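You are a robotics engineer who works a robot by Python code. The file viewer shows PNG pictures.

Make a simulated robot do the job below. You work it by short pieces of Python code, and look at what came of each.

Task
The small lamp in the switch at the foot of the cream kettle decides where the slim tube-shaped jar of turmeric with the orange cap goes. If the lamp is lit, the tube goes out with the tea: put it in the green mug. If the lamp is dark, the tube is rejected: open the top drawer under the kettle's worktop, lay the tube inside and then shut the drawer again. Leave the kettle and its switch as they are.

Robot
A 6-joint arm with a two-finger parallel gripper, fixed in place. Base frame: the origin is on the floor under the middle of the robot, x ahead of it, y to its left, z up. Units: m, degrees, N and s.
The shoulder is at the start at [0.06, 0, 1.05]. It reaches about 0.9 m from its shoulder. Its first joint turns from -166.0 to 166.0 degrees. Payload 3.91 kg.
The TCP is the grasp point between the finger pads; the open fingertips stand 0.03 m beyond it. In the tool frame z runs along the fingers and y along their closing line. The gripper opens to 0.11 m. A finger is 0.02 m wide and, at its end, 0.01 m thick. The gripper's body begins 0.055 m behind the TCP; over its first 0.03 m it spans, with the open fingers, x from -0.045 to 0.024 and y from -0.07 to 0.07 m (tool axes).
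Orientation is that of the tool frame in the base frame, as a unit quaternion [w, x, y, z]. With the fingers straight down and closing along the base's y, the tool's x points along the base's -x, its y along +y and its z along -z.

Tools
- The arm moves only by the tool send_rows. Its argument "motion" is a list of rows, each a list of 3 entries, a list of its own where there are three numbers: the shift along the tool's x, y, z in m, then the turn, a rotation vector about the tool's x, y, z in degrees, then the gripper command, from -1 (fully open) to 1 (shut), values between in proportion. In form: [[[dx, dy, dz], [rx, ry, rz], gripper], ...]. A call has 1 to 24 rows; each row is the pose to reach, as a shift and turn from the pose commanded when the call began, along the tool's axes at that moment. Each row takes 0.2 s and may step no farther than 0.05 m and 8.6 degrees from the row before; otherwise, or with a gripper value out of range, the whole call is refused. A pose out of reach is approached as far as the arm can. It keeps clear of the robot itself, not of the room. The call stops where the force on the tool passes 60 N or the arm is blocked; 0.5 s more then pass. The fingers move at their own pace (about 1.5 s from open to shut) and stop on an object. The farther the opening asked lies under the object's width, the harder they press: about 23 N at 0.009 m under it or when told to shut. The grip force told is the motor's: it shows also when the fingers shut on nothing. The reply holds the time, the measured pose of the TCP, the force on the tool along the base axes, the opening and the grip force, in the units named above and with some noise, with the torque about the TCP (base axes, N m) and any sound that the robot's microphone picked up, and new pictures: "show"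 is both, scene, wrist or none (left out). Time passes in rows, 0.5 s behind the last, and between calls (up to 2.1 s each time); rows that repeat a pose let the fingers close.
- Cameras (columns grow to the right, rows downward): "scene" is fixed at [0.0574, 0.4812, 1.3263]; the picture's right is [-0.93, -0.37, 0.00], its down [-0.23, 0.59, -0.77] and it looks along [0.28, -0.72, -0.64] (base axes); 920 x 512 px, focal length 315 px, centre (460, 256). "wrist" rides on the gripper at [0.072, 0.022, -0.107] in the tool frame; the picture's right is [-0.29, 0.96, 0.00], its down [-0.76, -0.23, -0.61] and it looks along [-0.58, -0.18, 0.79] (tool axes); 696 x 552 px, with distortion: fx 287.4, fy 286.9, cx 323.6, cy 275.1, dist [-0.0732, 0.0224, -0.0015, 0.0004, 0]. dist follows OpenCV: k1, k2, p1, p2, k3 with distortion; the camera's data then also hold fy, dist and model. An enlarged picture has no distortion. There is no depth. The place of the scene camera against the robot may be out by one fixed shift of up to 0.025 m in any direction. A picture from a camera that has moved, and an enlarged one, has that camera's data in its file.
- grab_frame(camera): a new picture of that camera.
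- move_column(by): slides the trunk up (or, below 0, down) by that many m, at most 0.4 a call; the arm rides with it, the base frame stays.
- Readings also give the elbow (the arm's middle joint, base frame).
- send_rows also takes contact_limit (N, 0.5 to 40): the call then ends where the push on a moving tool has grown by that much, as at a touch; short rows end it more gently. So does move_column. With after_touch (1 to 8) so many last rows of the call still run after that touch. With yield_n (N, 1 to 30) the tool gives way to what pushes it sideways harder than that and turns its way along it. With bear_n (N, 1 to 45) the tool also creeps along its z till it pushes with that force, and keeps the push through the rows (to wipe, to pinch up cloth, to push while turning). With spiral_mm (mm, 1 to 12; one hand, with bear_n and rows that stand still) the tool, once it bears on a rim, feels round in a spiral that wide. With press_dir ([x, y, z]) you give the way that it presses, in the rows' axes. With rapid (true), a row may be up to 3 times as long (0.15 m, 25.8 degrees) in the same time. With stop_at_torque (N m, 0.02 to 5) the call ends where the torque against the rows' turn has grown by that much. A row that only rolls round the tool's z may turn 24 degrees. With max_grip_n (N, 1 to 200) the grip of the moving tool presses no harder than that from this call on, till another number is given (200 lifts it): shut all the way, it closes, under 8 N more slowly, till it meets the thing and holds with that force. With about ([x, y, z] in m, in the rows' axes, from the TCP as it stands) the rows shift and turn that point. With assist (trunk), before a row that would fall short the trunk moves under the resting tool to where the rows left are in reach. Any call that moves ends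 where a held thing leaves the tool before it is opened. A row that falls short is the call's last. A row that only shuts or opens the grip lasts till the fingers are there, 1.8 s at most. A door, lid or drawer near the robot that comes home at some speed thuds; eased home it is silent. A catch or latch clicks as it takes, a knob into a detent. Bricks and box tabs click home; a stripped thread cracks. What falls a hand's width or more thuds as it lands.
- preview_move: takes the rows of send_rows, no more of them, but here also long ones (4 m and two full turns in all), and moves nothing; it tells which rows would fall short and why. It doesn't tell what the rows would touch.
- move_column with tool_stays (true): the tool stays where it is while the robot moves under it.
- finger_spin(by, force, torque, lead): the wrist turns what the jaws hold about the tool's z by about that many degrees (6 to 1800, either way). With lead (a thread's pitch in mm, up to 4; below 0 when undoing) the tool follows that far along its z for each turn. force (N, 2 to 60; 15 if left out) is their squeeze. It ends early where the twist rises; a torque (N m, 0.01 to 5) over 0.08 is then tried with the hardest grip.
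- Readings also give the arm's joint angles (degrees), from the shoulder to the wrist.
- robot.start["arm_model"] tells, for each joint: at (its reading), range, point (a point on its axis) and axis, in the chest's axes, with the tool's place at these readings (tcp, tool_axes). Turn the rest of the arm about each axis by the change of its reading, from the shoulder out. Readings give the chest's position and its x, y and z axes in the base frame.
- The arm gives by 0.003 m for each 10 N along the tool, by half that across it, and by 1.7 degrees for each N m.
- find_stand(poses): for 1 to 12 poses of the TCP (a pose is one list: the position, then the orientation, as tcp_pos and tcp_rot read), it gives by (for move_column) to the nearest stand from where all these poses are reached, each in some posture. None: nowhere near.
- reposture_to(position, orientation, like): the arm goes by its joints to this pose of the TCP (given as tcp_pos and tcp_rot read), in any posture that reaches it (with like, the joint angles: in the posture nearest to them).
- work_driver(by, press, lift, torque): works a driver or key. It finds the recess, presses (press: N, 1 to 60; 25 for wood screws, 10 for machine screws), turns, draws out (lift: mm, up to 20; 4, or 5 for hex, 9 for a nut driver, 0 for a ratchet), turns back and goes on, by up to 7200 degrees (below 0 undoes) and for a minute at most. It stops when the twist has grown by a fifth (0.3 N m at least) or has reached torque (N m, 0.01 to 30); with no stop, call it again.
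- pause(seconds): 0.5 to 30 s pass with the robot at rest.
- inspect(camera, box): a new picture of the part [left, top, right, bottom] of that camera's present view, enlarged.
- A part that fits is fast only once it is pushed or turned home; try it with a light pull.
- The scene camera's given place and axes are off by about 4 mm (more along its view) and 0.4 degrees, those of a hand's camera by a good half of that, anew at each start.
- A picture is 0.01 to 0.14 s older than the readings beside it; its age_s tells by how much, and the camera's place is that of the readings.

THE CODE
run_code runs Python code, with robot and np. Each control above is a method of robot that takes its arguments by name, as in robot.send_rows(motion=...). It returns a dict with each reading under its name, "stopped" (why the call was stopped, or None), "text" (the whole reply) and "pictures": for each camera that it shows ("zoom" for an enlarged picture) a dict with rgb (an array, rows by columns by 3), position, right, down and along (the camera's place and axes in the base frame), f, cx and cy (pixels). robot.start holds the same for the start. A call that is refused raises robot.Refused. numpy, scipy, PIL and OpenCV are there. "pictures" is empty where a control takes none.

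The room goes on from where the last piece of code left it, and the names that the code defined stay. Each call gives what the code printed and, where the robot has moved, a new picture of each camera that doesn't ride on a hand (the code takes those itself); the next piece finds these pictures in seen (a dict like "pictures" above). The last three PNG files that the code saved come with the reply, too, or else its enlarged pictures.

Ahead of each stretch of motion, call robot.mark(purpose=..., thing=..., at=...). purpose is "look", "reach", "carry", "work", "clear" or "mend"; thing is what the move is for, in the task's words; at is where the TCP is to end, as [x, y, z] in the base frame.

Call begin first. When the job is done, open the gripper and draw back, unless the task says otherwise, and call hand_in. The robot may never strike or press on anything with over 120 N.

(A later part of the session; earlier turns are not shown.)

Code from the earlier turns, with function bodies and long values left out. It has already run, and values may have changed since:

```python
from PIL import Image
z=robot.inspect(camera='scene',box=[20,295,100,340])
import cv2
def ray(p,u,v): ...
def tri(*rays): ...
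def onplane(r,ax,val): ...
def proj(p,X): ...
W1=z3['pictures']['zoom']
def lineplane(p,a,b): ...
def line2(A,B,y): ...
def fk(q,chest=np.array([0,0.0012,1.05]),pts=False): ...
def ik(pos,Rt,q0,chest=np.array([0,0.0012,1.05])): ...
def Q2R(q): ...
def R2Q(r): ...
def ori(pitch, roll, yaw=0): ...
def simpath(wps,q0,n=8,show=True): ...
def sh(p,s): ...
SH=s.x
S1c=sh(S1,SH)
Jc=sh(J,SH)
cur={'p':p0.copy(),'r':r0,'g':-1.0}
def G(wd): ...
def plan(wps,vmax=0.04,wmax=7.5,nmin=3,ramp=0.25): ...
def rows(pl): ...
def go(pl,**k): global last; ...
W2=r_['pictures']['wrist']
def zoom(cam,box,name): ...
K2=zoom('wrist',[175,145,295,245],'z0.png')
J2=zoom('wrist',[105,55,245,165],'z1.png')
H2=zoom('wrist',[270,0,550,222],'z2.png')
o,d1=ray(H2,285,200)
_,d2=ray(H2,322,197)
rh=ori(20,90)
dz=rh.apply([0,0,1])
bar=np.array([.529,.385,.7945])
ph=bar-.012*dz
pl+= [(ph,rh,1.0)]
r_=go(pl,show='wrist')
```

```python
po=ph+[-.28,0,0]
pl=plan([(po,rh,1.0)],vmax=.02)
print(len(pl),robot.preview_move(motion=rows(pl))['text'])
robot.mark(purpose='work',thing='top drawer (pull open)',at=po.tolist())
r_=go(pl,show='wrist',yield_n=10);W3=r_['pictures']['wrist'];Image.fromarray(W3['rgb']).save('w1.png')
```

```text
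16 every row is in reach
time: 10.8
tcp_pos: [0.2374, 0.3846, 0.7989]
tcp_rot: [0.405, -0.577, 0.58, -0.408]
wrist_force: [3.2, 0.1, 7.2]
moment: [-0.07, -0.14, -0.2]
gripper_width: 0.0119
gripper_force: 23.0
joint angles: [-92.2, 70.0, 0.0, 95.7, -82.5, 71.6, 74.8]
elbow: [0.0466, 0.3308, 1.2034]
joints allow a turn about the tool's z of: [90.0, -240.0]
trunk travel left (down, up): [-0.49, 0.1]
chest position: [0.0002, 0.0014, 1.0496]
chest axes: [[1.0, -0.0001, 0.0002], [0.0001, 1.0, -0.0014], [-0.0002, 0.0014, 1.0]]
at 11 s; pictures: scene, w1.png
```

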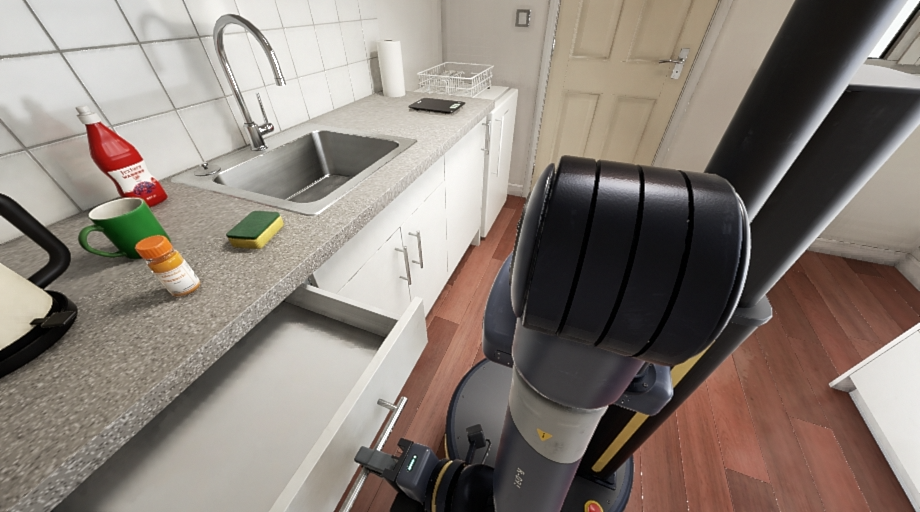

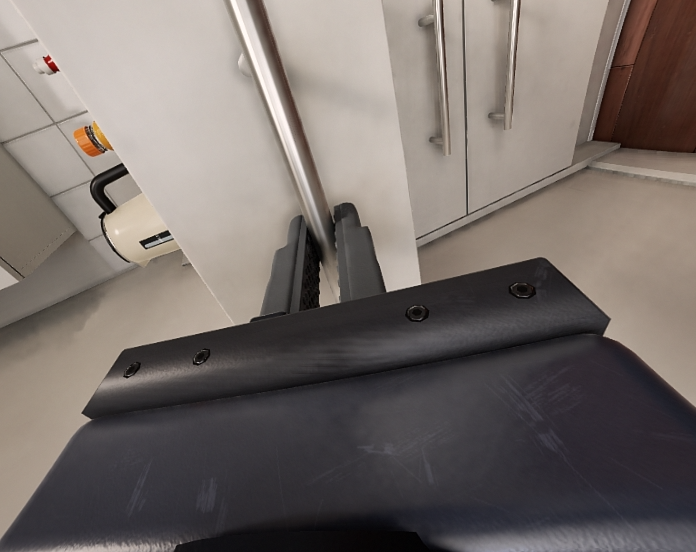

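```python
D=sh(zoom('scene',[250,265,450,385],'z0.png'),SH)
print({k:v for k,v in D.items() if k!='rgb'})
print('front top edge',onplane(ray(W3,120,163),0,.286),'bottom',onplane(ray(W3,403,150),0,.286))
```

```text
{'position': array([0.07386901, 0.48591601, 1.31193124]), 'right': array([-0.9302, -0.367 ,  0.    ]), 'down': array([-0.2346,  0.5948, -0.7689]), 'along': array([ 0.2822, -0.7153, -0.6394]), 'f': 1343.2, 'cx': 929.3, 'cy': -38.4, 'age_s': 0.103}
front top edge [0.286  0.3203 0.8644] bottom [0.286  0.367  0.7247]
at 11 s; pictures: z0.png
```

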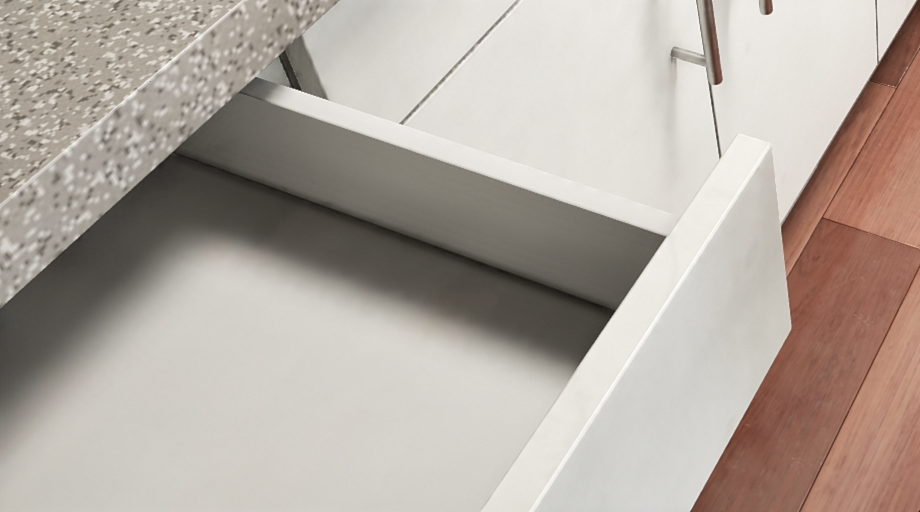

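```python
print(onplane(ray(D,771,143),2,.8644),onplane(ray(D,740,134),2,.8644),onplane(ray(D,791,328),1,.135))
for y in (.165,.175,.185): print(y,onplane(ray(D,665,237),1,y),onplane(ray(D,612,311),1,y),onplane(ray(D,178,153),1,y))
p_open=np.array(last['tcp_pos']);r_open=Q2R(last['tcp_rot'])
rj=ori(15,0);dj=rj.apply([0,0,1]);jar=np.array([.6725,.2964,.953]);pj=jar-.016*dj
pre=pj-.07*dj
robot.mark(purpose='clear',thing='handle of the top drawer',at=(p_open-.045*dz).tolist())
go([(cur['p'],cur['r'],G(.045))])
pl=plan([(p_open-.045*dz,rh,G(.045)),([.215,.375,.935],ori(20,75),G(.05)),([.39,.325,.995],ori(17,30),G(.075)),(pre,rj,G(.085))],vmax=.04,wmax=8)
for p,r,g in pl: print(p.round(3),round(g,2))
pv=robot.preview_move(motion=rows(pl))['text'];print(len(pl),pv)
if 'every row' in pv:
    robot.mark(purpose='reach',thing='tube of turmeric',at=pj.tolist())
    r_=go(pl,show='wrist');W4=r_['pictures']['wrist'];Image.fromarray(W4['rgb']).save('w1.png')
```

```text
[0.2907 0.1296 0.8644] [0.3062 0.1299 0.8644] [0.2877 0.135  0.7336]
0.165 [0.3307 0.165  0.8211] [0.3725 0.165  0.7435] [0.6542 0.165  0.7467]
0.175 [0.3227 0.175  0.8364] [0.3632 0.175  0.7612] [0.6361 0.175  0.7644]
0.185 [0.3147 0.185  0.8517] [0.3538 0.185  0.7789] [0.6181 0.185  0.782 ]
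time: 12.4
tcp_pos: [0.2376, 0.3843, 0.7989]
tcp_rot: [0.404, -0.577, 0.58, -0.409]
wrist_force: [-0.2, 0.0, 0.1]
mean force: [-0.04, -0.33, 0.61]
moment: [0.01, 0.05, -0.03]
gripper_width: 0.0449
gripper_force: 0.0
joint angles: [-92.1, 70.0, 0.0, 95.8, -82.5, 71.6, 74.8]
elbow: [0.0466, 0.3308, 1.2034]
joints allow a turn about the tool's z of: [90.0, -240.0]
trunk travel left (down, up): [-0.49, 0.1]
chest position: [-0.0003, 0.0009, 1.0497]
chest axes: [[1.0, 0.0, 0.0003], [0.0, 1.0, -0.0017], [-0.0003, 0.0017, 1.0]]
[0.222 0.385 0.802] 0.18
[0.195 0.385 0.815] 0.18
[0.198 0.383 0.854] 0.15
[0.204 0.38  0.892] 0.13
[0.213 0.376 0.929] 0.1
[0.227 0.37  0.948] 0.03
[0.25  0.362 0.964] -0.05
[0.28  0.353 0.976] -0.13
[0.315 0.343 0.986] -0.2
[0.352 0.334 0.992] -0.28
[0.39  0.325 0.995] -0.36
[0.428 0.318 0.995] -0.4
[0.467 0.312 0.993] -0.44
[0.505 0.306 0.99 ] -0.47
[0.544 0.301 0.985] -0.51
[0.574 0.298 0.979] -0.53
[0.589 0.296 0.975] -0.55
17 every row is in reach
time: 16.3
tcp_pos: [0.589, 0.2997, 0.9736]
tcp_rot: [-0.001, 0.795, 0.0, 0.607]
wrist_force: [-0.5, -0.2, 0.2]
moment: [0.03, -0.01, 0.0]
gripper_width: 0.086
gripper_force: 0.1
joint angles: [-42.0, 49.5, 0.0, 91.7, -121.6, 49.1, -33.3]
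elbow: [0.2518, 0.1735, 1.3072]
joints allow a turn about the tool's z of: [200.0, -140.0]
trunk travel left (down, up): [-0.49, 0.1]
chest position: [0.0005, 0.0014, 1.0498]
chest axes: [[1.0, 0.0, -0.0007], [0.0, 1.0, -0.0013], [0.0007, 0.0013, 1.0]]
at 16 s; pictures: scene, w1.png
```

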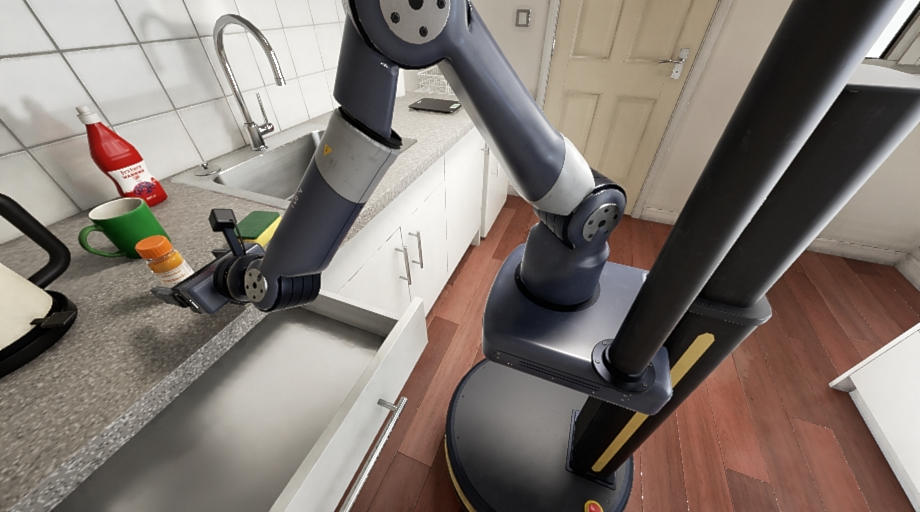

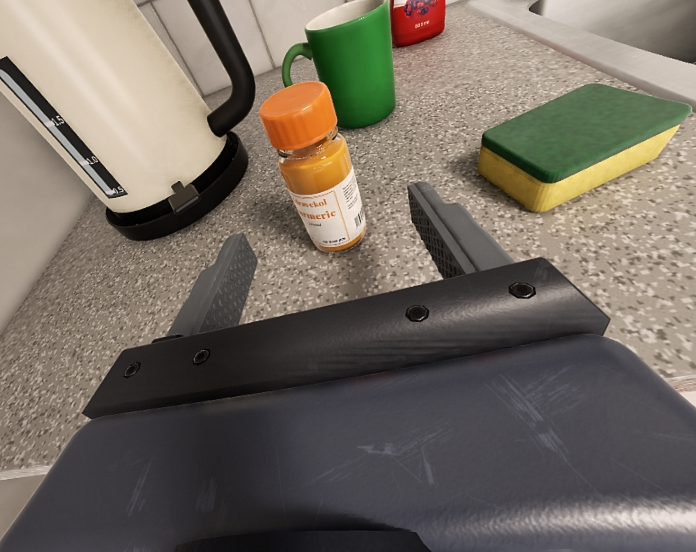

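```python
J4=zoom('wrist',[200,70,440,260],'z0.png');K4=zoom('wrist',[125,150,245,245],'z1.png')
print(J4['position'],W4['position'])
print(proj(J4,[.6725,.2964,1.011]),proj(J4,[.6725,.2964,.909]))
```

```text
[0.5047 0.2769 1.0708] [0.5047 0.2769 1.0708]
[284.10594941 104.67927962] [408.19975576 471.15480072]
at 16 s; pictures: z0.png, z1.png
```

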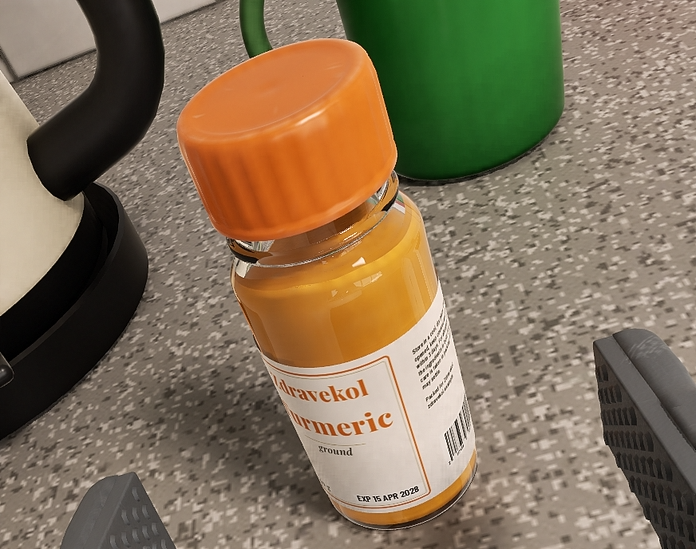

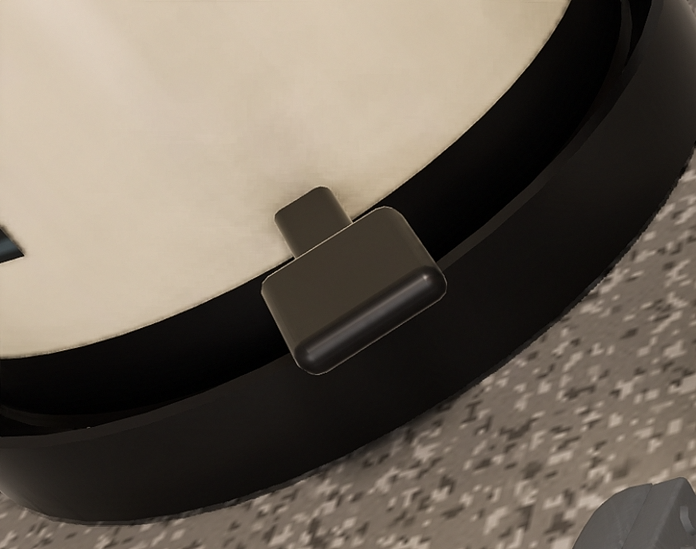

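```python
top=tri(ray(Jc,302,115),ray(J2,128,368),ray(J4,272,92));bot=tri(ray(Jc,530,400),ray(J2,565,210),ray(J4,400,466));print(top,bot,tri(ray(J2,128,368),ray(J4,272,92)))
jar=np.r_[(top[0][:2]+bot[0][:2])/2,.954];pj=jar-.016*dj;print(jar,pj)
assert np.linalg.norm(jar[:2]-[.6725,.2964])<.008
cur.update(p=np.array(last['tcp_pos']),r=Q2R(last['tcp_rot']))
pl=plan([(pj,rj,G(.075))],vmax=.022)+[(pj,rj,1.0)]
robot.mark(purpose='reach',thing='tube of turmeric',at=pj.tolist())
r_=go(pl,show='wrist');W5=r_['pictures']['wrist'];Image.fromarray(W5['rgb']).save('w1.png')
```

```text
(array([0.6728, 0.2968, 1.0121]), [0.0019, 0.0023, 0.0019]) (array([0.6723, 0.2971, 0.9114]), [0.0008, 0.0016, 0.0011]) (array([0.6741, 0.2962, 1.0128]), [0.0018, 0.0018])
[0.67255 0.29695 0.954  ] [0.65709519 0.29695    0.9581411 ]
time: 19.0
tcp_pos: [0.66, 0.2961, 0.9577]
tcp_rot: [-0.003, 0.794, 0.004, 0.608]
wrist_force: [1.0, 0.2, -0.9]
moment: [0.04, -0.04, 0.01]
gripper_width: 0.0428
gripper_force: 23.1
joint angles: [-36.1, 56.4, 0.0, 80.1, -124.8, 43.2, -35.8]
elbow: [0.2916, 0.166, 1.2761]
joints allow a turn about the tool's z of: [200.0, -130.0]
trunk travel left (down, up): [-0.49, 0.1]
chest position: [0.0007, 0.0015, 1.0498]
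chest axes: [[1.0, 0.0, -0.0009], [0.0, 1.0, -0.0013], [0.0009, 0.0013, 1.0]]
at 19 s; pictures: scene, w1.png
```

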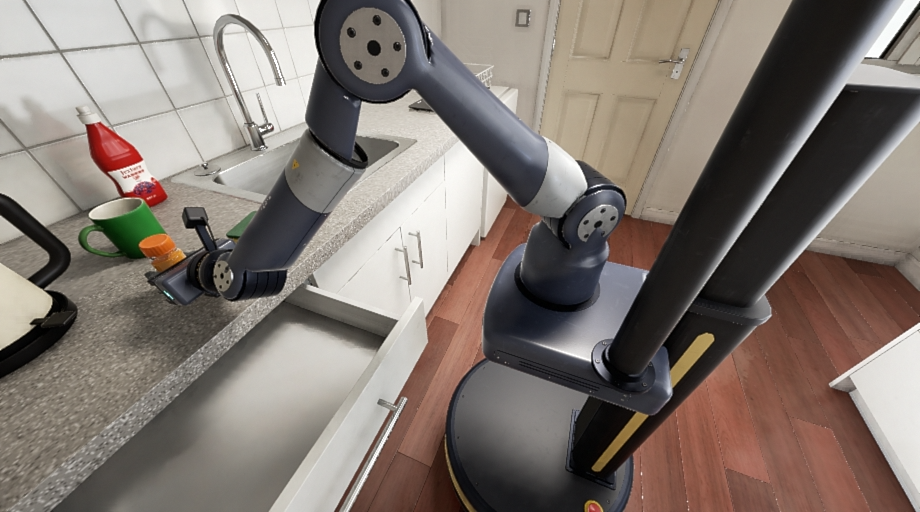

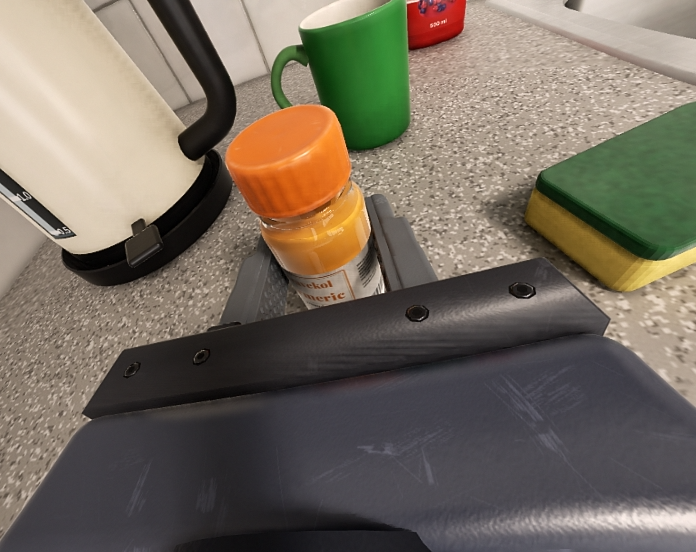

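```python
C5=sh(zoom('scene',[110,195,290,310],'z0.png'),SH);J5=zoom('wrist',[190,90,470,312],'z1.png')
pg=np.array(last['tcp_pos']);rg=Q2R(last['tcp_rot'])
im=C5['rgb'].copy()
for X in ([.072,.022,-.107],[.1,.03,-.107],[.1,.03,-.14],[.12,.036,-.13],[0,0,-.205]):
    u=proj(C5,pg+rg.apply(X));print(X,u.round());cv2.circle(im,tuple(int(round(a)) for a in u),3,(255,0,0),-1)
Image.fromarray(im).save('z0.png')
print(proj(C5,top[0]),proj(J5,top[0]))
```

```text
[0.072, 0.022, -0.107] [428. 129.]
[0.1, 0.03, -0.107] [390.  40.]
[0.1, 0.03, -0.14] [446.  35.]
[0.12, 0.036, -0.13] [401. -31.]
[0, 0, -0.205] [689. 355.]
[239.41178066 208.14667333] [201.5405792  132.88071103]
at 19 s; pictures: z1.png, z0.png
```

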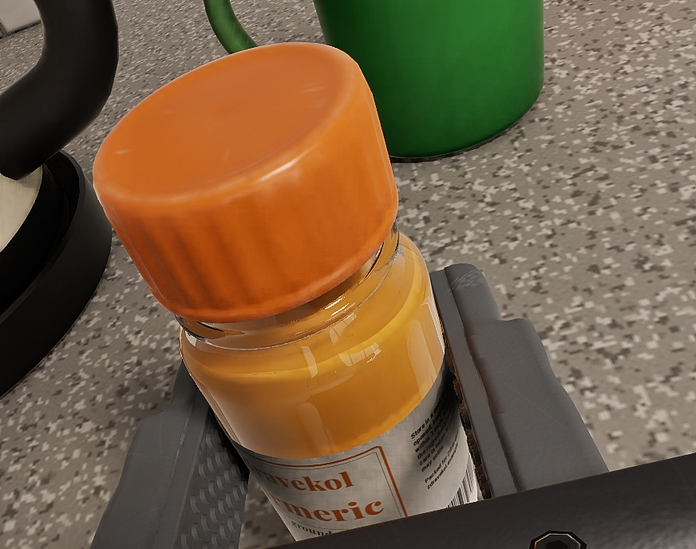

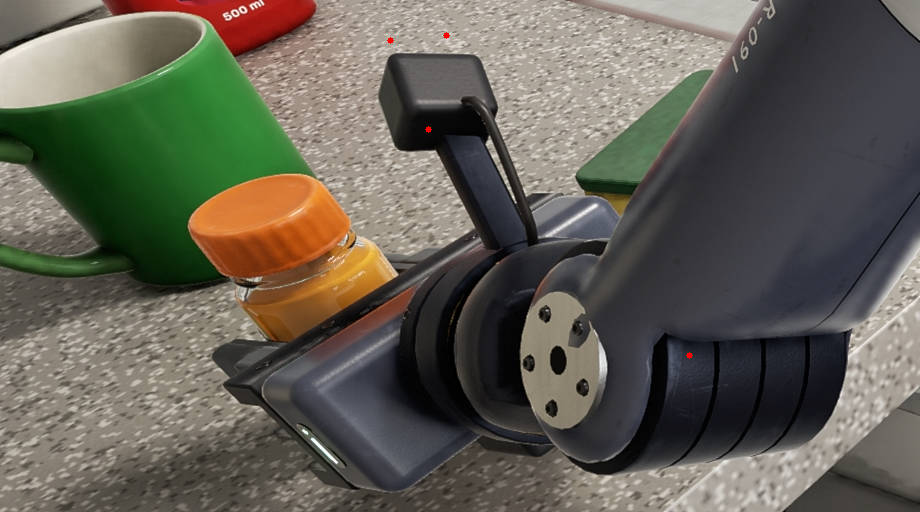

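```python
cur.update(p=pg.copy(),r=rg)
rp=ori(105,0)
pl=plan([([.648,.297,1.0],ori(18,0),1.),([.51,.32,1.005],ori(55,0),1.),([.395,.342,.935],ori(95,0),1.),([.38,.345,.83],rp,1.)],vmax=.035,wmax=7.5)
for p,r,g in pl: print(p.round(3),(p+r.apply([.1,.03,-.13])).round(3),(p+r.apply([-.045,0,.025])).round(3))
pv=robot.preview_move(motion=rows(pl))['text'];print(len(pl),pv)
if 'every row' in pv:
    robot.mark(purpose='carry',thing='tube of turmeric (into the top drawer)',at=[.38,.345,.795])
    r_=go(pl,show='wrist');W6=r_['pictures']['wrist'];Image.fromarray(W6['rgb']).save('w1.png')
```

```text
[0.658 0.296 0.971] [0.56  0.265 1.102] [0.67  0.296 0.921]
[0.651 0.297 0.996] [0.557 0.267 1.13 ] [0.662 0.297 0.946]
[0.622 0.3   1.003] [0.544 0.271 1.147] [0.627 0.3   0.951]
[0.592 0.305 1.004] [0.533 0.276 1.157] [0.591 0.305 0.952]
[0.564 0.31  1.004] [0.524 0.281 1.164] [0.556 0.31  0.954]
[0.539 0.315 1.005] [0.519 0.285 1.168] [0.525 0.315 0.955]
[0.517 0.319 1.005] [0.517 0.289 1.169] [0.497 0.319 0.958]
[0.498 0.322 1.004] [0.518 0.292 1.167] [0.472 0.322 0.96 ]
[0.477 0.326 0.999] [0.517 0.296 1.158] [0.446 0.326 0.959]
[0.455 0.33  0.991] [0.515 0.3   1.144] [0.419 0.33  0.954]
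[0.433 0.335 0.978] [0.511 0.304 1.122] [0.393 0.334 0.946]
[0.412 0.339 0.96 ] [0.507 0.309 1.093] [0.368 0.339 0.933]
[0.395 0.342 0.935] [0.506 0.312 1.055] [0.348 0.342 0.914]
[0.387 0.344 0.903] [0.507 0.314 1.014] [0.338 0.344 0.885]
[0.382 0.345 0.87 ] [0.507 0.315 0.976] [0.333 0.345 0.855]
[0.38  0.345 0.843] [0.509 0.315 0.945] [0.331 0.345 0.83 ]
[0.38  0.345 0.83 ] [0.51  0.315 0.93 ] [0.33  0.345 0.817]
17 every row is in reach
time: 22.9
tcp_pos: [0.3802, 0.3467, 0.8274]
tcp_rot: [-0.002, 0.992, -0.003, -0.129]
wrist_force: [0.4, 0.5, -0.6]
moment: [-0.05, -0.03, -0.01]
gripper_width: 0.0428
gripper_force: 23.0
joint angles: [-42.9, 55.7, 0.0, 77.8, 12.1, 57.9, -144.2]
elbow: [0.2675, 0.1945, 1.2802]
joints allow a turn about the tool's z of: [310.0, -20.0]
trunk travel left (down, up): [-0.49, 0.1]
chest position: [0.0005, 0.0016, 1.0498]
chest axes: [[1.0, 0.0, -0.0007], [0.0, 1.0, -0.0014], [0.0007, 0.0014, 1.0]]
at 23 s; pictures: scene, w1.png
```

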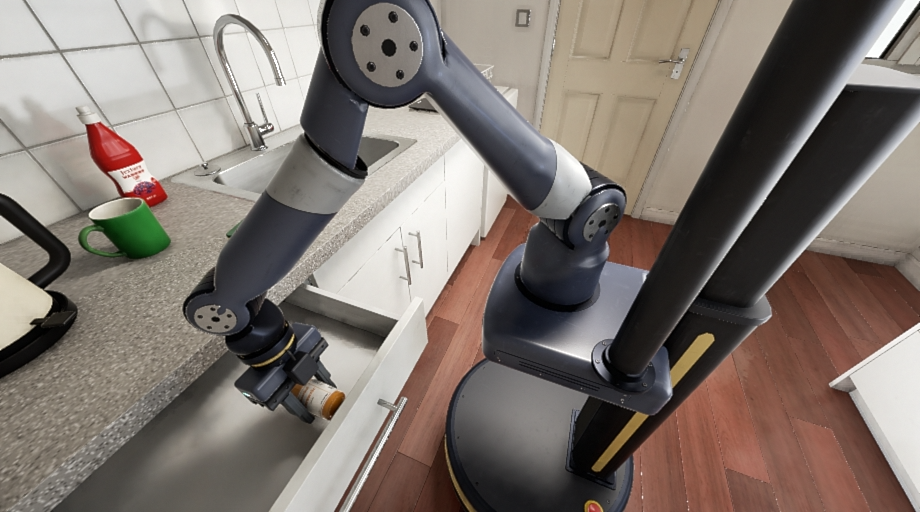

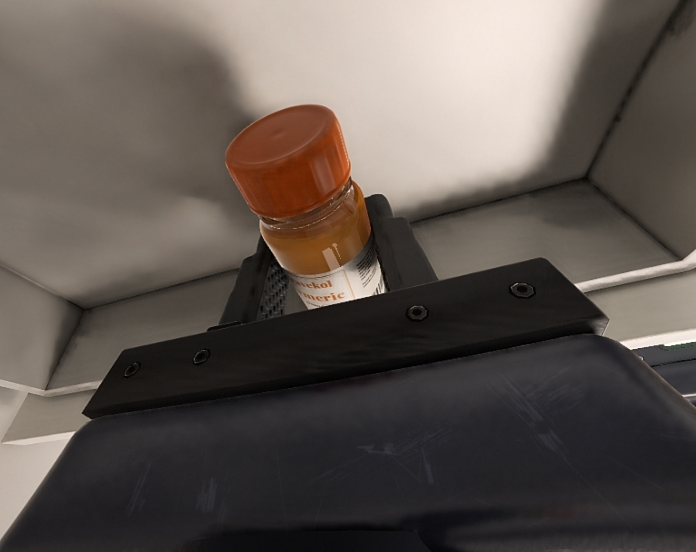

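```python
print('floor line',onplane(ray(W6,587,177),2,.755),onplane(ray(W6,84,309),2,.755))
A=lineplane(D,(178,153),(612,311))
for uv in [(587,177),(660,42)]:
    o,d=ray(W6,*uv);t=(A[0]-o)@A[1]/(d@A[1]);print('corner',(o+t*d).round(4))
for zz in (.74,.75,.76,.77): print(zz,onplane(ray(W6,587,177),2,zz),onplane(ray(W6,84,309),2,zz))
C6=sh(zoom('scene',[220,300,420,440],'z0.png'),SH)
```

```text
floor line [0.3176 0.1669 0.755 ] [0.3186 0.606  0.755 ]
corner [0.3289 0.1781 0.7662]
corner [0.3998 0.1777 0.7663]
0.74 [0.3025 0.152  0.74  ] [0.3036 0.6328 0.74  ]
0.75 [0.3126 0.1619 0.75  ] [0.3136 0.6149 0.75  ]
0.76 [0.3226 0.1719 0.76  ] [0.3236 0.597  0.76  ]
0.77 [0.3327 0.1818 0.77  ] [0.3337 0.5791 0.77  ]
at 23 s; pictures: z0.png
```

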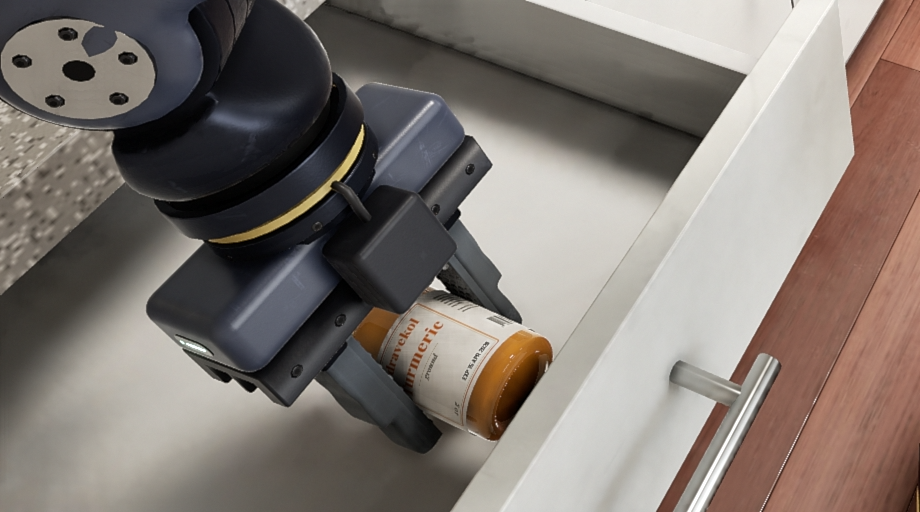

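```python
pl=[(np.array([x_,.345,z_]),rp,1.) for x_,z_ in [(.383,.82),(.385,.81),(.385,.805),(.385,.802),(.385,.799),(.385,.796),(.385,.793),(.385,.79),(.385,.787),(.385,.784),(.385,.781)]]
robot.mark(purpose='carry',thing='tube of turmeric (lay it on the drawer floor)',at=[.385,.345,.792])
r_=go(pl,show='wrist',contact_limit=3);W7=r_['pictures']['wrist'];Image.fromarray(W7['rgb']).save('w1.png')
C7=sh(zoom('scene',[220,300,420,440],'z0.png'),SH)
```

```text
time: 25.6
tcp_pos: [0.3851, 0.3476, 0.7905]
tcp_rot: [-0.001, 0.992, -0.003, -0.128]
wrist_force: [0.3, 0.0, -0.2]
moment: [-0.02, -0.03, -0.01]
gripper_width: 0.0428
gripper_force: 22.9
joint angles: [-42.5, 60.5, 0.0, 76.3, 12.4, 54.8, -145.3]
elbow: [0.2817, 0.2046, 1.2557]
joints allow a turn about the tool's z of: [310.0, -20.0]
trunk travel left (down, up): [-0.49, 0.1]
chest position: [0.0006, 0.0016, 1.0498]
chest axes: [[1.0, 0.0, -0.0007], [0.0, 1.0, -0.0014], [0.0007, 0.0014, 1.0]]
stopped in row 9: the force on the tool changed by as much as was asked; the commanded pose now lies on the row's line, as far along as the tool got
at 26 s; pictures: scene, w1.png, z0.png
```

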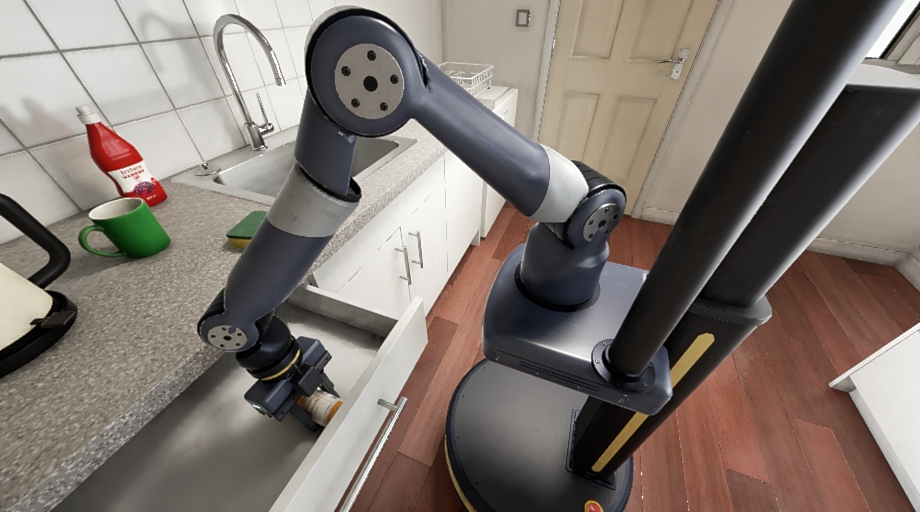

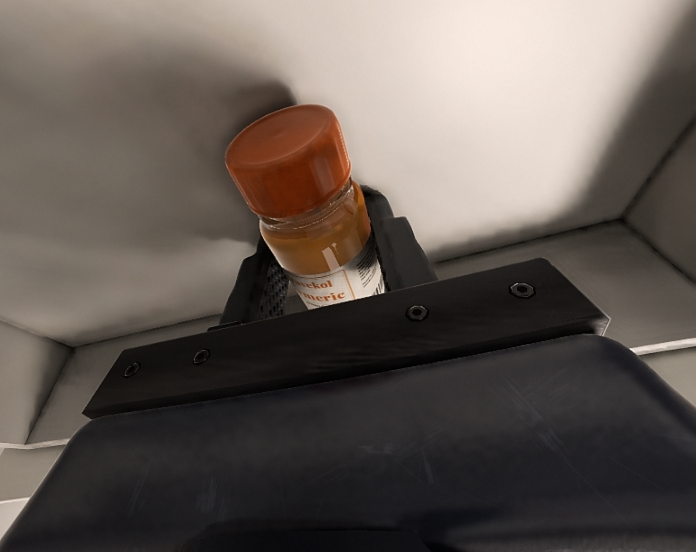

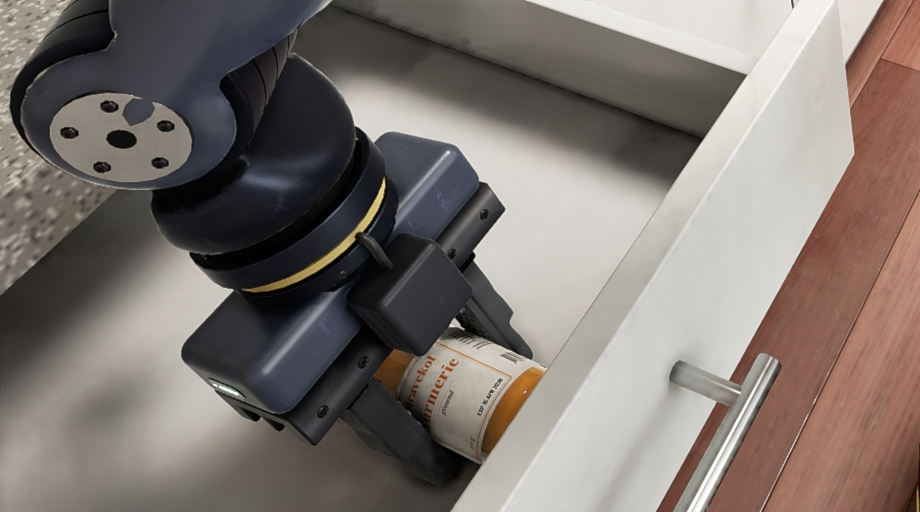

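```python
rc=ori(60,0);ps=np.array([.205,.385,.797]);g7=G(.07)
pc=cur['p'].copy()
robot.mark(purpose='clear',thing='tube of turmeric',at=[.38,.348,.89])
go([(cur['p'],cur['r'],g7)])
C8=zoom('scene',[220,300,420,440],'z0.png')
pl=plan([(pc+[-.003,0,.075],ori(103,0),g7),([.355,.355,.925],ori(92,0),g7),([.265,.375,.93],ori(72,0),g7),([.21,.385,.87],ori(62,0),g7),(ps,rc,g7)],vmax=.032,wmax=7.5)
for p,r,g in pl: print(p.round(3),(p+r.apply([.01,0,.03])).round(3),(p+r.apply([-.01,0,.03])).round(3),(p+r.apply([-.075,0,-.09])).round(3))
pv=robot.preview_move(motion=rows(pl))['text'];print(len(pl),pv)
simpath([(pc,rp),([.265,.375,.93],ori(72,0)),(ps,rc),([.51,.385,.797],rc)],last['joint angles'])
if 'every row' in pv:
    robot.mark(purpose='reach',thing='handle of the top drawer',at=ps.tolist())
    r_=go(pl,show='wrist');W8=r_['pictures']['wrist'];Image.fromarray(W8['rgb']).save('w1.png')
```

```text
time: 26.4
tcp_pos: [0.3861, 0.3473, 0.7909]
tcp_rot: [-0.001, 0.992, -0.003, -0.129]
wrist_force: [0.6, 0.3, 1.3]
mean force: [0.11, 0.12, -0.16]
moment: [0.01, 0.0, 0.0]
gripper_width: 0.0697
gripper_force: 0.1
joint angles: [-42.5, 60.5, 0.0, 76.1, 12.3, 55.0, -145.3]
elbow: [0.2802, 0.2022, 1.2564]
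joints allow a turn about the tool's z of: [310.0, -20.0]
trunk travel left (down, up): [-0.49, 0.1]
chest position: [0.0006, 0.0016, 1.0498]
chest axes: [[1.0, 0.0, -0.0007], [0.0, 1.0, -0.0014], [0.0007, 0.0014, 1.0]]
[0.385 0.348 0.802] [0.387 0.348 0.771] [0.368 0.348 0.776] [0.335 0.348 0.908]
[0.384 0.348 0.826] [0.387 0.348 0.795] [0.367 0.348 0.8  ] [0.334 0.348 0.932]
[0.383 0.348 0.856] [0.385 0.348 0.825] [0.366 0.348 0.83 ] [0.331 0.348 0.962]
[0.378 0.349 0.886] [0.382 0.348 0.855] [0.363 0.348 0.858] [0.321 0.348 0.988]
[0.367 0.352 0.913] [0.374 0.352 0.882] [0.354 0.352 0.885] [0.303 0.352 1.011]
[0.348 0.357 0.926] [0.358 0.357 0.896] [0.338 0.357 0.896] [0.272 0.357 1.016]
[0.32  0.363 0.928] [0.333 0.363 0.9  ] [0.313 0.363 0.897] [0.234 0.363 1.009]
[0.29 0.37 0.93] [0.307 0.37  0.903] [0.287 0.37  0.898] [0.197 0.37  1.001]
[0.261 0.376 0.93 ] [0.28  0.376 0.904] [0.261 0.376 0.898] [0.161 0.376 0.991]
[0.236 0.381 0.915] [0.257 0.381 0.891] [0.239 0.381 0.883] [0.132 0.381 0.967]
[0.218 0.384 0.891] [0.24  0.384 0.869] [0.222 0.384 0.86 ] [0.111 0.384 0.938]
[0.209 0.385 0.863] [0.232 0.385 0.841] [0.215 0.385 0.832] [0.1   0.385 0.906]
[0.206 0.385 0.833] [0.23  0.385 0.812] [0.212 0.385 0.802] [0.097 0.385 0.875]
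[0.205 0.385 0.809] [0.229 0.385 0.788] [0.211 0.385 0.778] [0.095 0.385 0.85 ]
[0.205 0.385 0.797] [0.229 0.385 0.776] [0.211 0.385 0.766] [0.095 0.385 0.837]
15 every row is in reach
-- turn 33
[0.355 0.354 0.825] [ -48.   53.    0.   85.    7.   48. -137.] 4e-23 elbow [0.24 0.2  1.3 ]
[0.325 0.361 0.86 ] [ -54.   45.    0.   92.   -2.   43. -124.] 8e-23 elbow [0.2  0.19 1.33]
[0.295 0.368 0.895] [ -61.   38.    0.   97.  -13.   41. -109.] 1e-24 elbow [0.16 0.18 1.35]
[0.265 0.375 0.93 ] [-69.  33.   0.  99. -25.  44. -93.] 7e-24 elbow [0.12 0.16 1.37]
-- turn 12
[0.25  0.378 0.897] [-73.  37.   0. 102. -32.  40. -82.] 6e-26 elbow [0.12 0.19 1.36]
[0.235 0.38  0.864] [-76.  42.   0. 103. -41.  37. -70.] 5e-14 elbow [0.11 0.21 1.34]
[0.22  0.382 0.83 ] [-80.  47.   0. 103. -50.  36. -57.] 2e-26 elbow [0.1  0.24 1.32]
[0.205 0.385 0.797] [-84.  53.   0. 102. -58.  36. -45.] 3e-25 elbow [0.09 0.27 1.29]
-- turn 0
[0.281 0.385 0.797] [-73.  54.   0.  99. -61.  33. -53.] 2e-24 elbow [0.14 0.27 1.29]
[0.358 0.385 0.797] [-63.  56.   0.  93. -61.  31. -63.] 5e-24 elbow [0.19 0.25 1.28]
[0.434 0.385 0.797] [-55.  59.   0.  85. -56.  30. -77.] 5e-24 elbow [0.23 0.24 1.26]
[0.51  0.385 0.797] [-48.  63.   0.  74. -47.  30. -93.] 2e-24 elbow [0.27 0.23 1.24]
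time: 30.0
tcp_pos: [0.2045, 0.3863, 0.7982]
tcp_rot: [0.0, 0.966, 0.0, 0.257]
wrist_force: [0.0, -0.1, 0.3]
moment: [0.02, -0.01, -0.01]
gripper_width: 0.0697
gripper_force: 0.1
joint angles: [-83.6, 52.7, 0.0, 102.2, -57.1, 35.8, -46.0]
elbow: [0.0895, 0.2701, 1.2957]
joints allow a turn about the tool's z of: [210.0, -120.0]
trunk travel left (down, up): [-0.49, 0.1]
chest position: [-0.0005, 0.0018, 1.05]
chest axes: [[1.0, 0.0, 0.0001], [0.0, 1.0, -0.0016], [-0.0001, 0.0016, 1.0]]
at 30 s; pictures: scene, z0.png, w1.png
```

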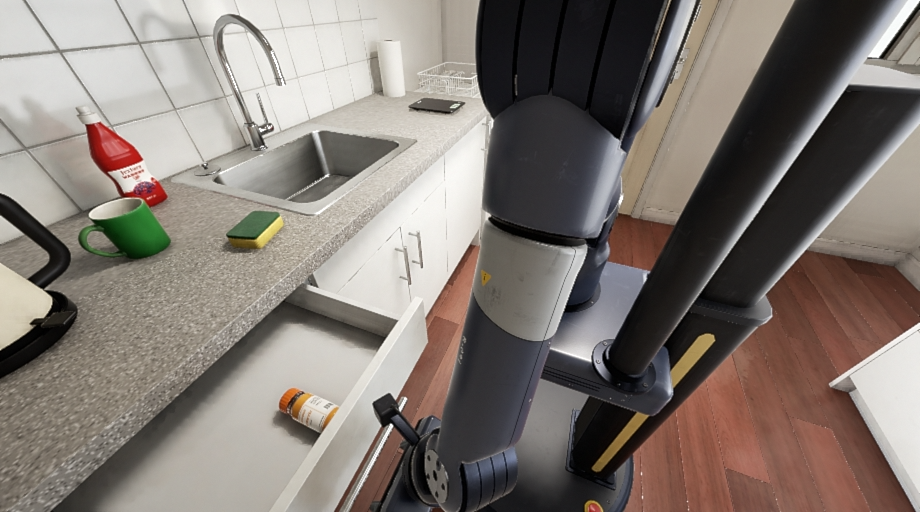

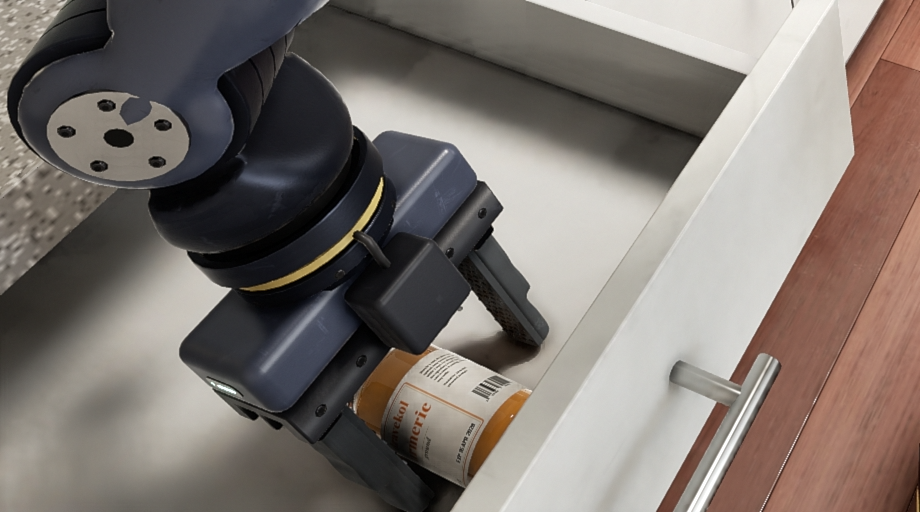

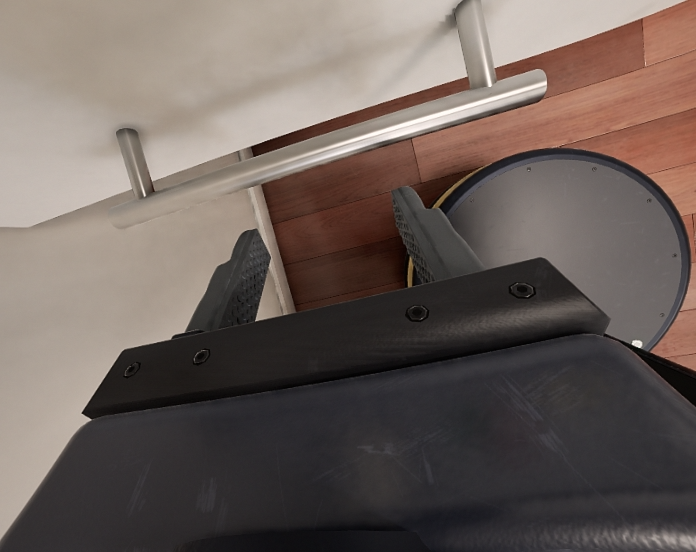

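```python
print(onplane(ray(W8,545,84),2,.7945),onplane(ray(W8,113,219),2,.7945))
steps=np.array([.008,.01,.01,.011,.013]+[.0155]*12+[.013,.011,.009,.007,.005]);xs=.205+np.cumsum(steps);print(xs[-1],len(xs))
pl=[(np.array([x_,.385,.797]),rc,g7) for x_ in xs]
robot.mark(purpose='work',thing='top drawer (push shut)',at=[.509,.385,.797])
r_=go(pl,show='wrist');W9=r_['pictures']['wrist'];Image.fromarray(W9['rgb']).save('w1.png')
C9=zoom('scene',[120,300,360,500],'z0.png')
```

```text
[0.2535 0.2808 0.7945] [0.2542 0.4911 0.7945]
0.4880000000000001 22
time: 34.6
tcp_pos: [0.4878, 0.3838, 0.7975]
tcp_rot: [0.001, 0.967, 0.0, 0.255]
wrist_force: [-2.8, -0.8, -3.3]
moment: [-0.06, 0.08, 0.01]
gripper_width: 0.0693
gripper_force: 0.0
joint angles: [-49.7, 61.4, 0.0, 77.7, -49.1, 30.0, -89.3]
elbow: [0.2558, 0.2338, 1.2515]
joints allow a turn about the tool's z of: [260.0, -80.0]
trunk travel left (down, up): [-0.49, 0.1]
chest position: [0.0006, 0.0011, 1.0501]
chest axes: [[1.0, 0.0, -0.0007], [0.0, 1.0, -0.0016], [0.0007, 0.0016, 1.0]]
at 35 s; pictures: scene, w1.png, z0.png
```

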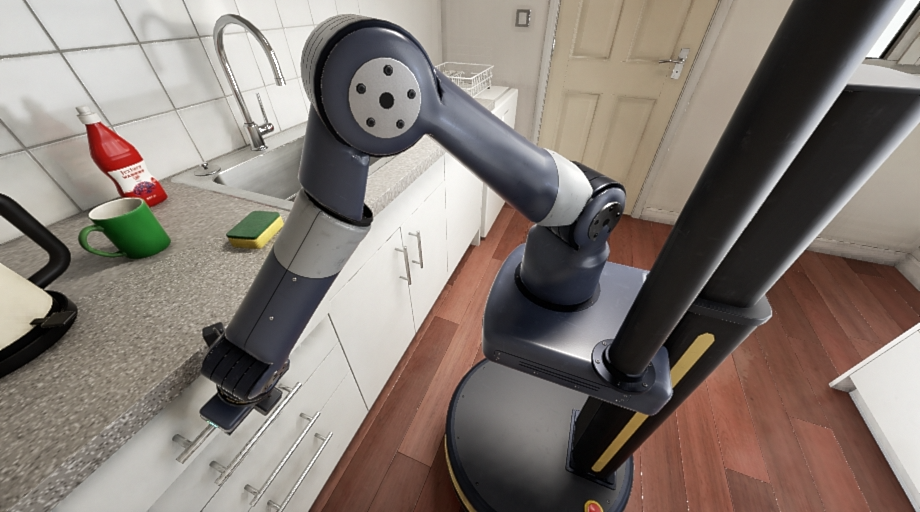

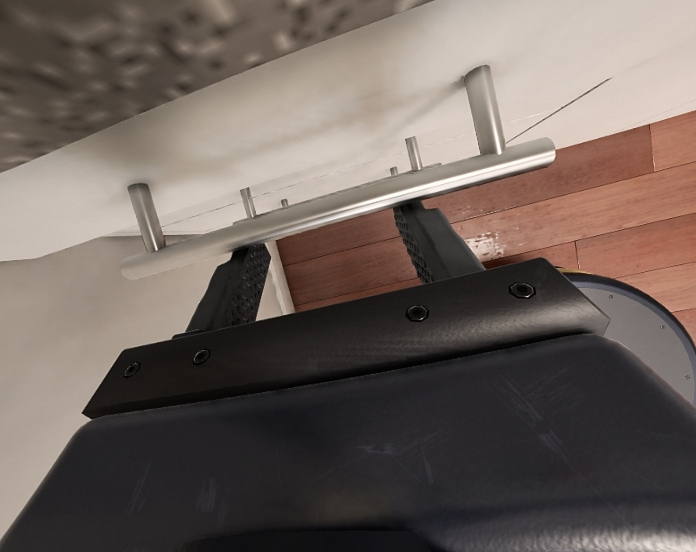

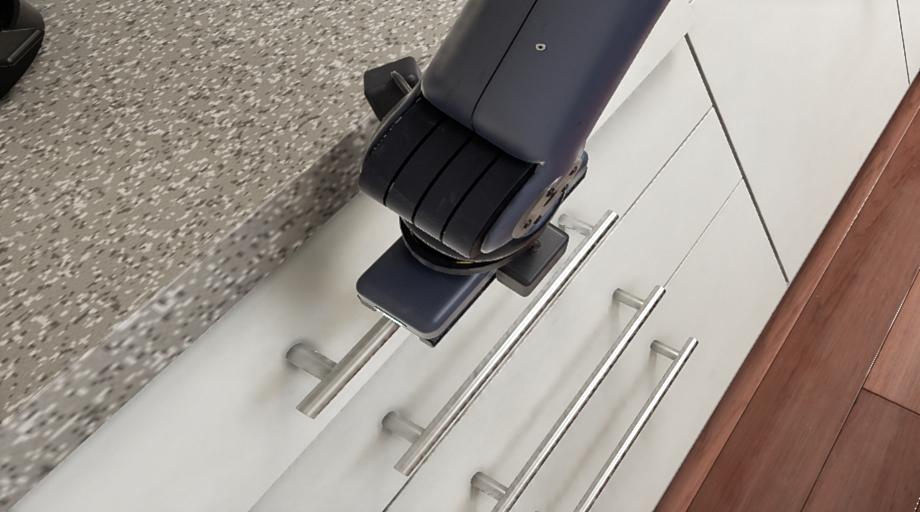

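```python
print(onplane(ray(S1c,307,411),2,.7945)-onplane(ray(S1c,280,393),2,.7945))
pl=[(np.array([x_,.385,.797]),rc,g7) for x_ in [.492,.497,.501,.504,.507,.509,.511,.513,.515,.517]]
r_=go(pl,show='wrist',contact_limit=7);W10=r_['pictures']['wrist'];Image.fromarray(W10['rgb']).save('w1.png')
C10=zoom('scene',[120,300,360,500],'z0.png')
```

```text
[-0.0234  0.0005  0.    ]
time: 37.1
tcp_pos: [0.511, 0.3837, 0.7977]
tcp_rot: [0.0, 0.966, 0.0, 0.257]
wrist_force: [-3.8, -2.0, -0.2]
moment: [0.02, 0.03, 0.09]
gripper_width: 0.0696
gripper_force: 0.0
joint angles: [-47.7, 62.8, 0.0, 74.2, -46.6, 30.3, -93.9]
elbow: [0.2687, 0.229, 1.2452]
joints allow a turn about the tool's z of: [260.0, -80.0]
trunk travel left (down, up): [-0.49, 0.1]
chest position: [0.0005, 0.0011, 1.0501]
chest axes: [[1.0, -0.0002, -0.0006], [0.0002, 1.0, -0.0015], [0.0006, 0.0015, 1.0]]
heard: click
stopped in row 10: the force on the tool changed by as much as was asked; the commanded pose now lies on the row's line, as far along as the tool got
at 37 s; pictures: scene, w1.png, z0.png
```

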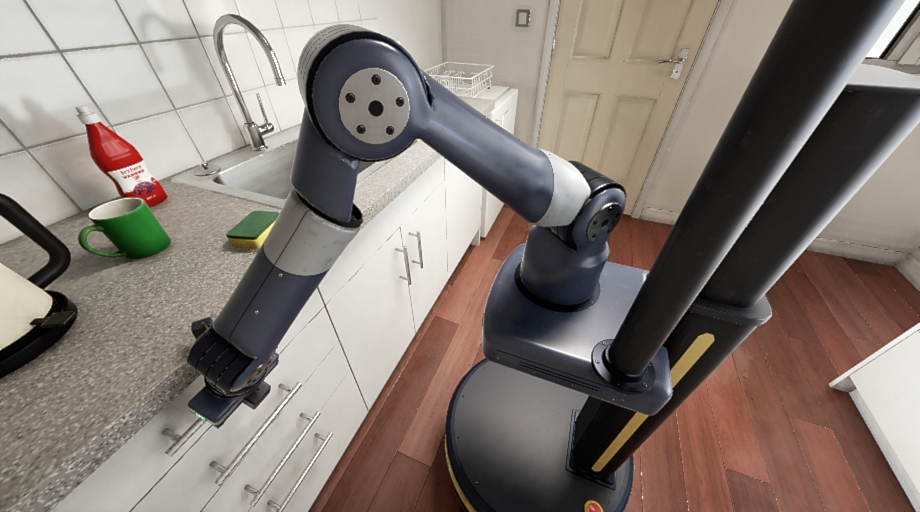

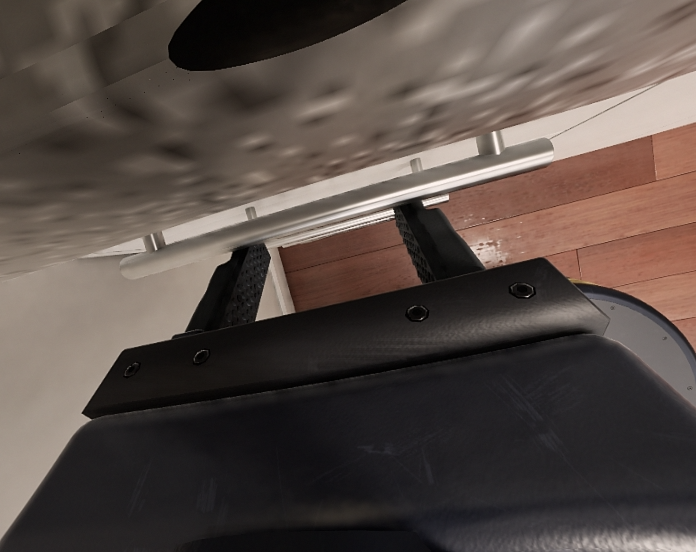

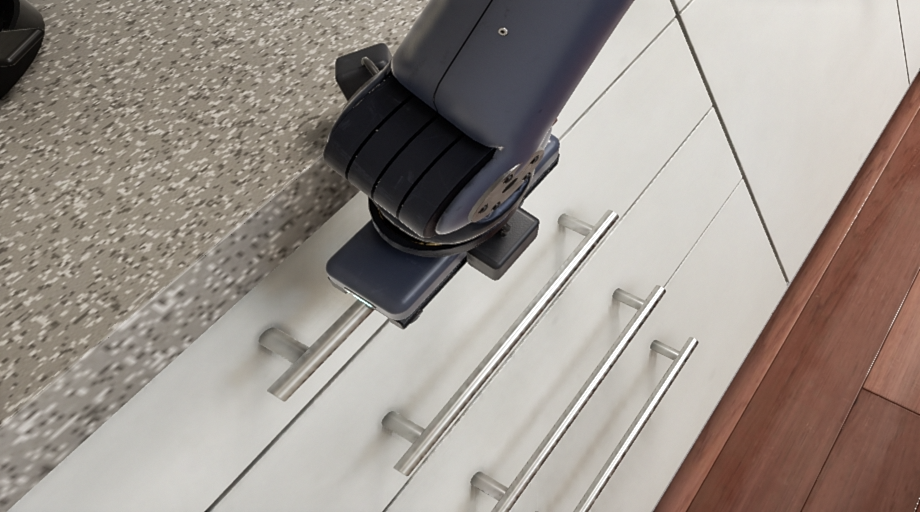

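```python
pe=np.array([.36,.365,.9])
pl=plan([([.46,.383,.808],rc,G(.08)),(pe,rc,-1.)],vmax=.035)
robot.mark(purpose='clear',thing='top drawer',at=pe.tolist())
r_=go(pl,show='wrist');Image.fromarray(r_['pictures']['wrist']['rgb']).save('w1.png')
zoom('scene',[120,300,360,500],'z0.png');zoom('scene',[0,260,120,380],'z1.png');
```

```text
time: 39.2
tcp_pos: [0.3595, 0.3632, 0.9019]
tcp_rot: [0.0, 0.966, 0.001, 0.259]
wrist_force: [0.0, -0.3, 0.3]
moment: [-0.03, 0.0, 0.01]
gripper_width: 0.108
gripper_force: 0.1
joint angles: [-61.5, 39.6, 0.0, 98.0, -47.2, 36.7, -81.3]
elbow: [0.1578, 0.1832, 1.3515]
joints allow a turn about the tool's z of: [250.0, -90.0]
trunk travel left (down, up): [-0.49, 0.1]
chest position: [0.0002, 0.001, 1.0501]
chest axes: [[1.0, 0.0, -0.0003], [0.0, 1.0, -0.0014], [0.0003, 0.0014, 1.0]]
at 39 s; pictures: scene, w1.png, z0.png, z1.png
```

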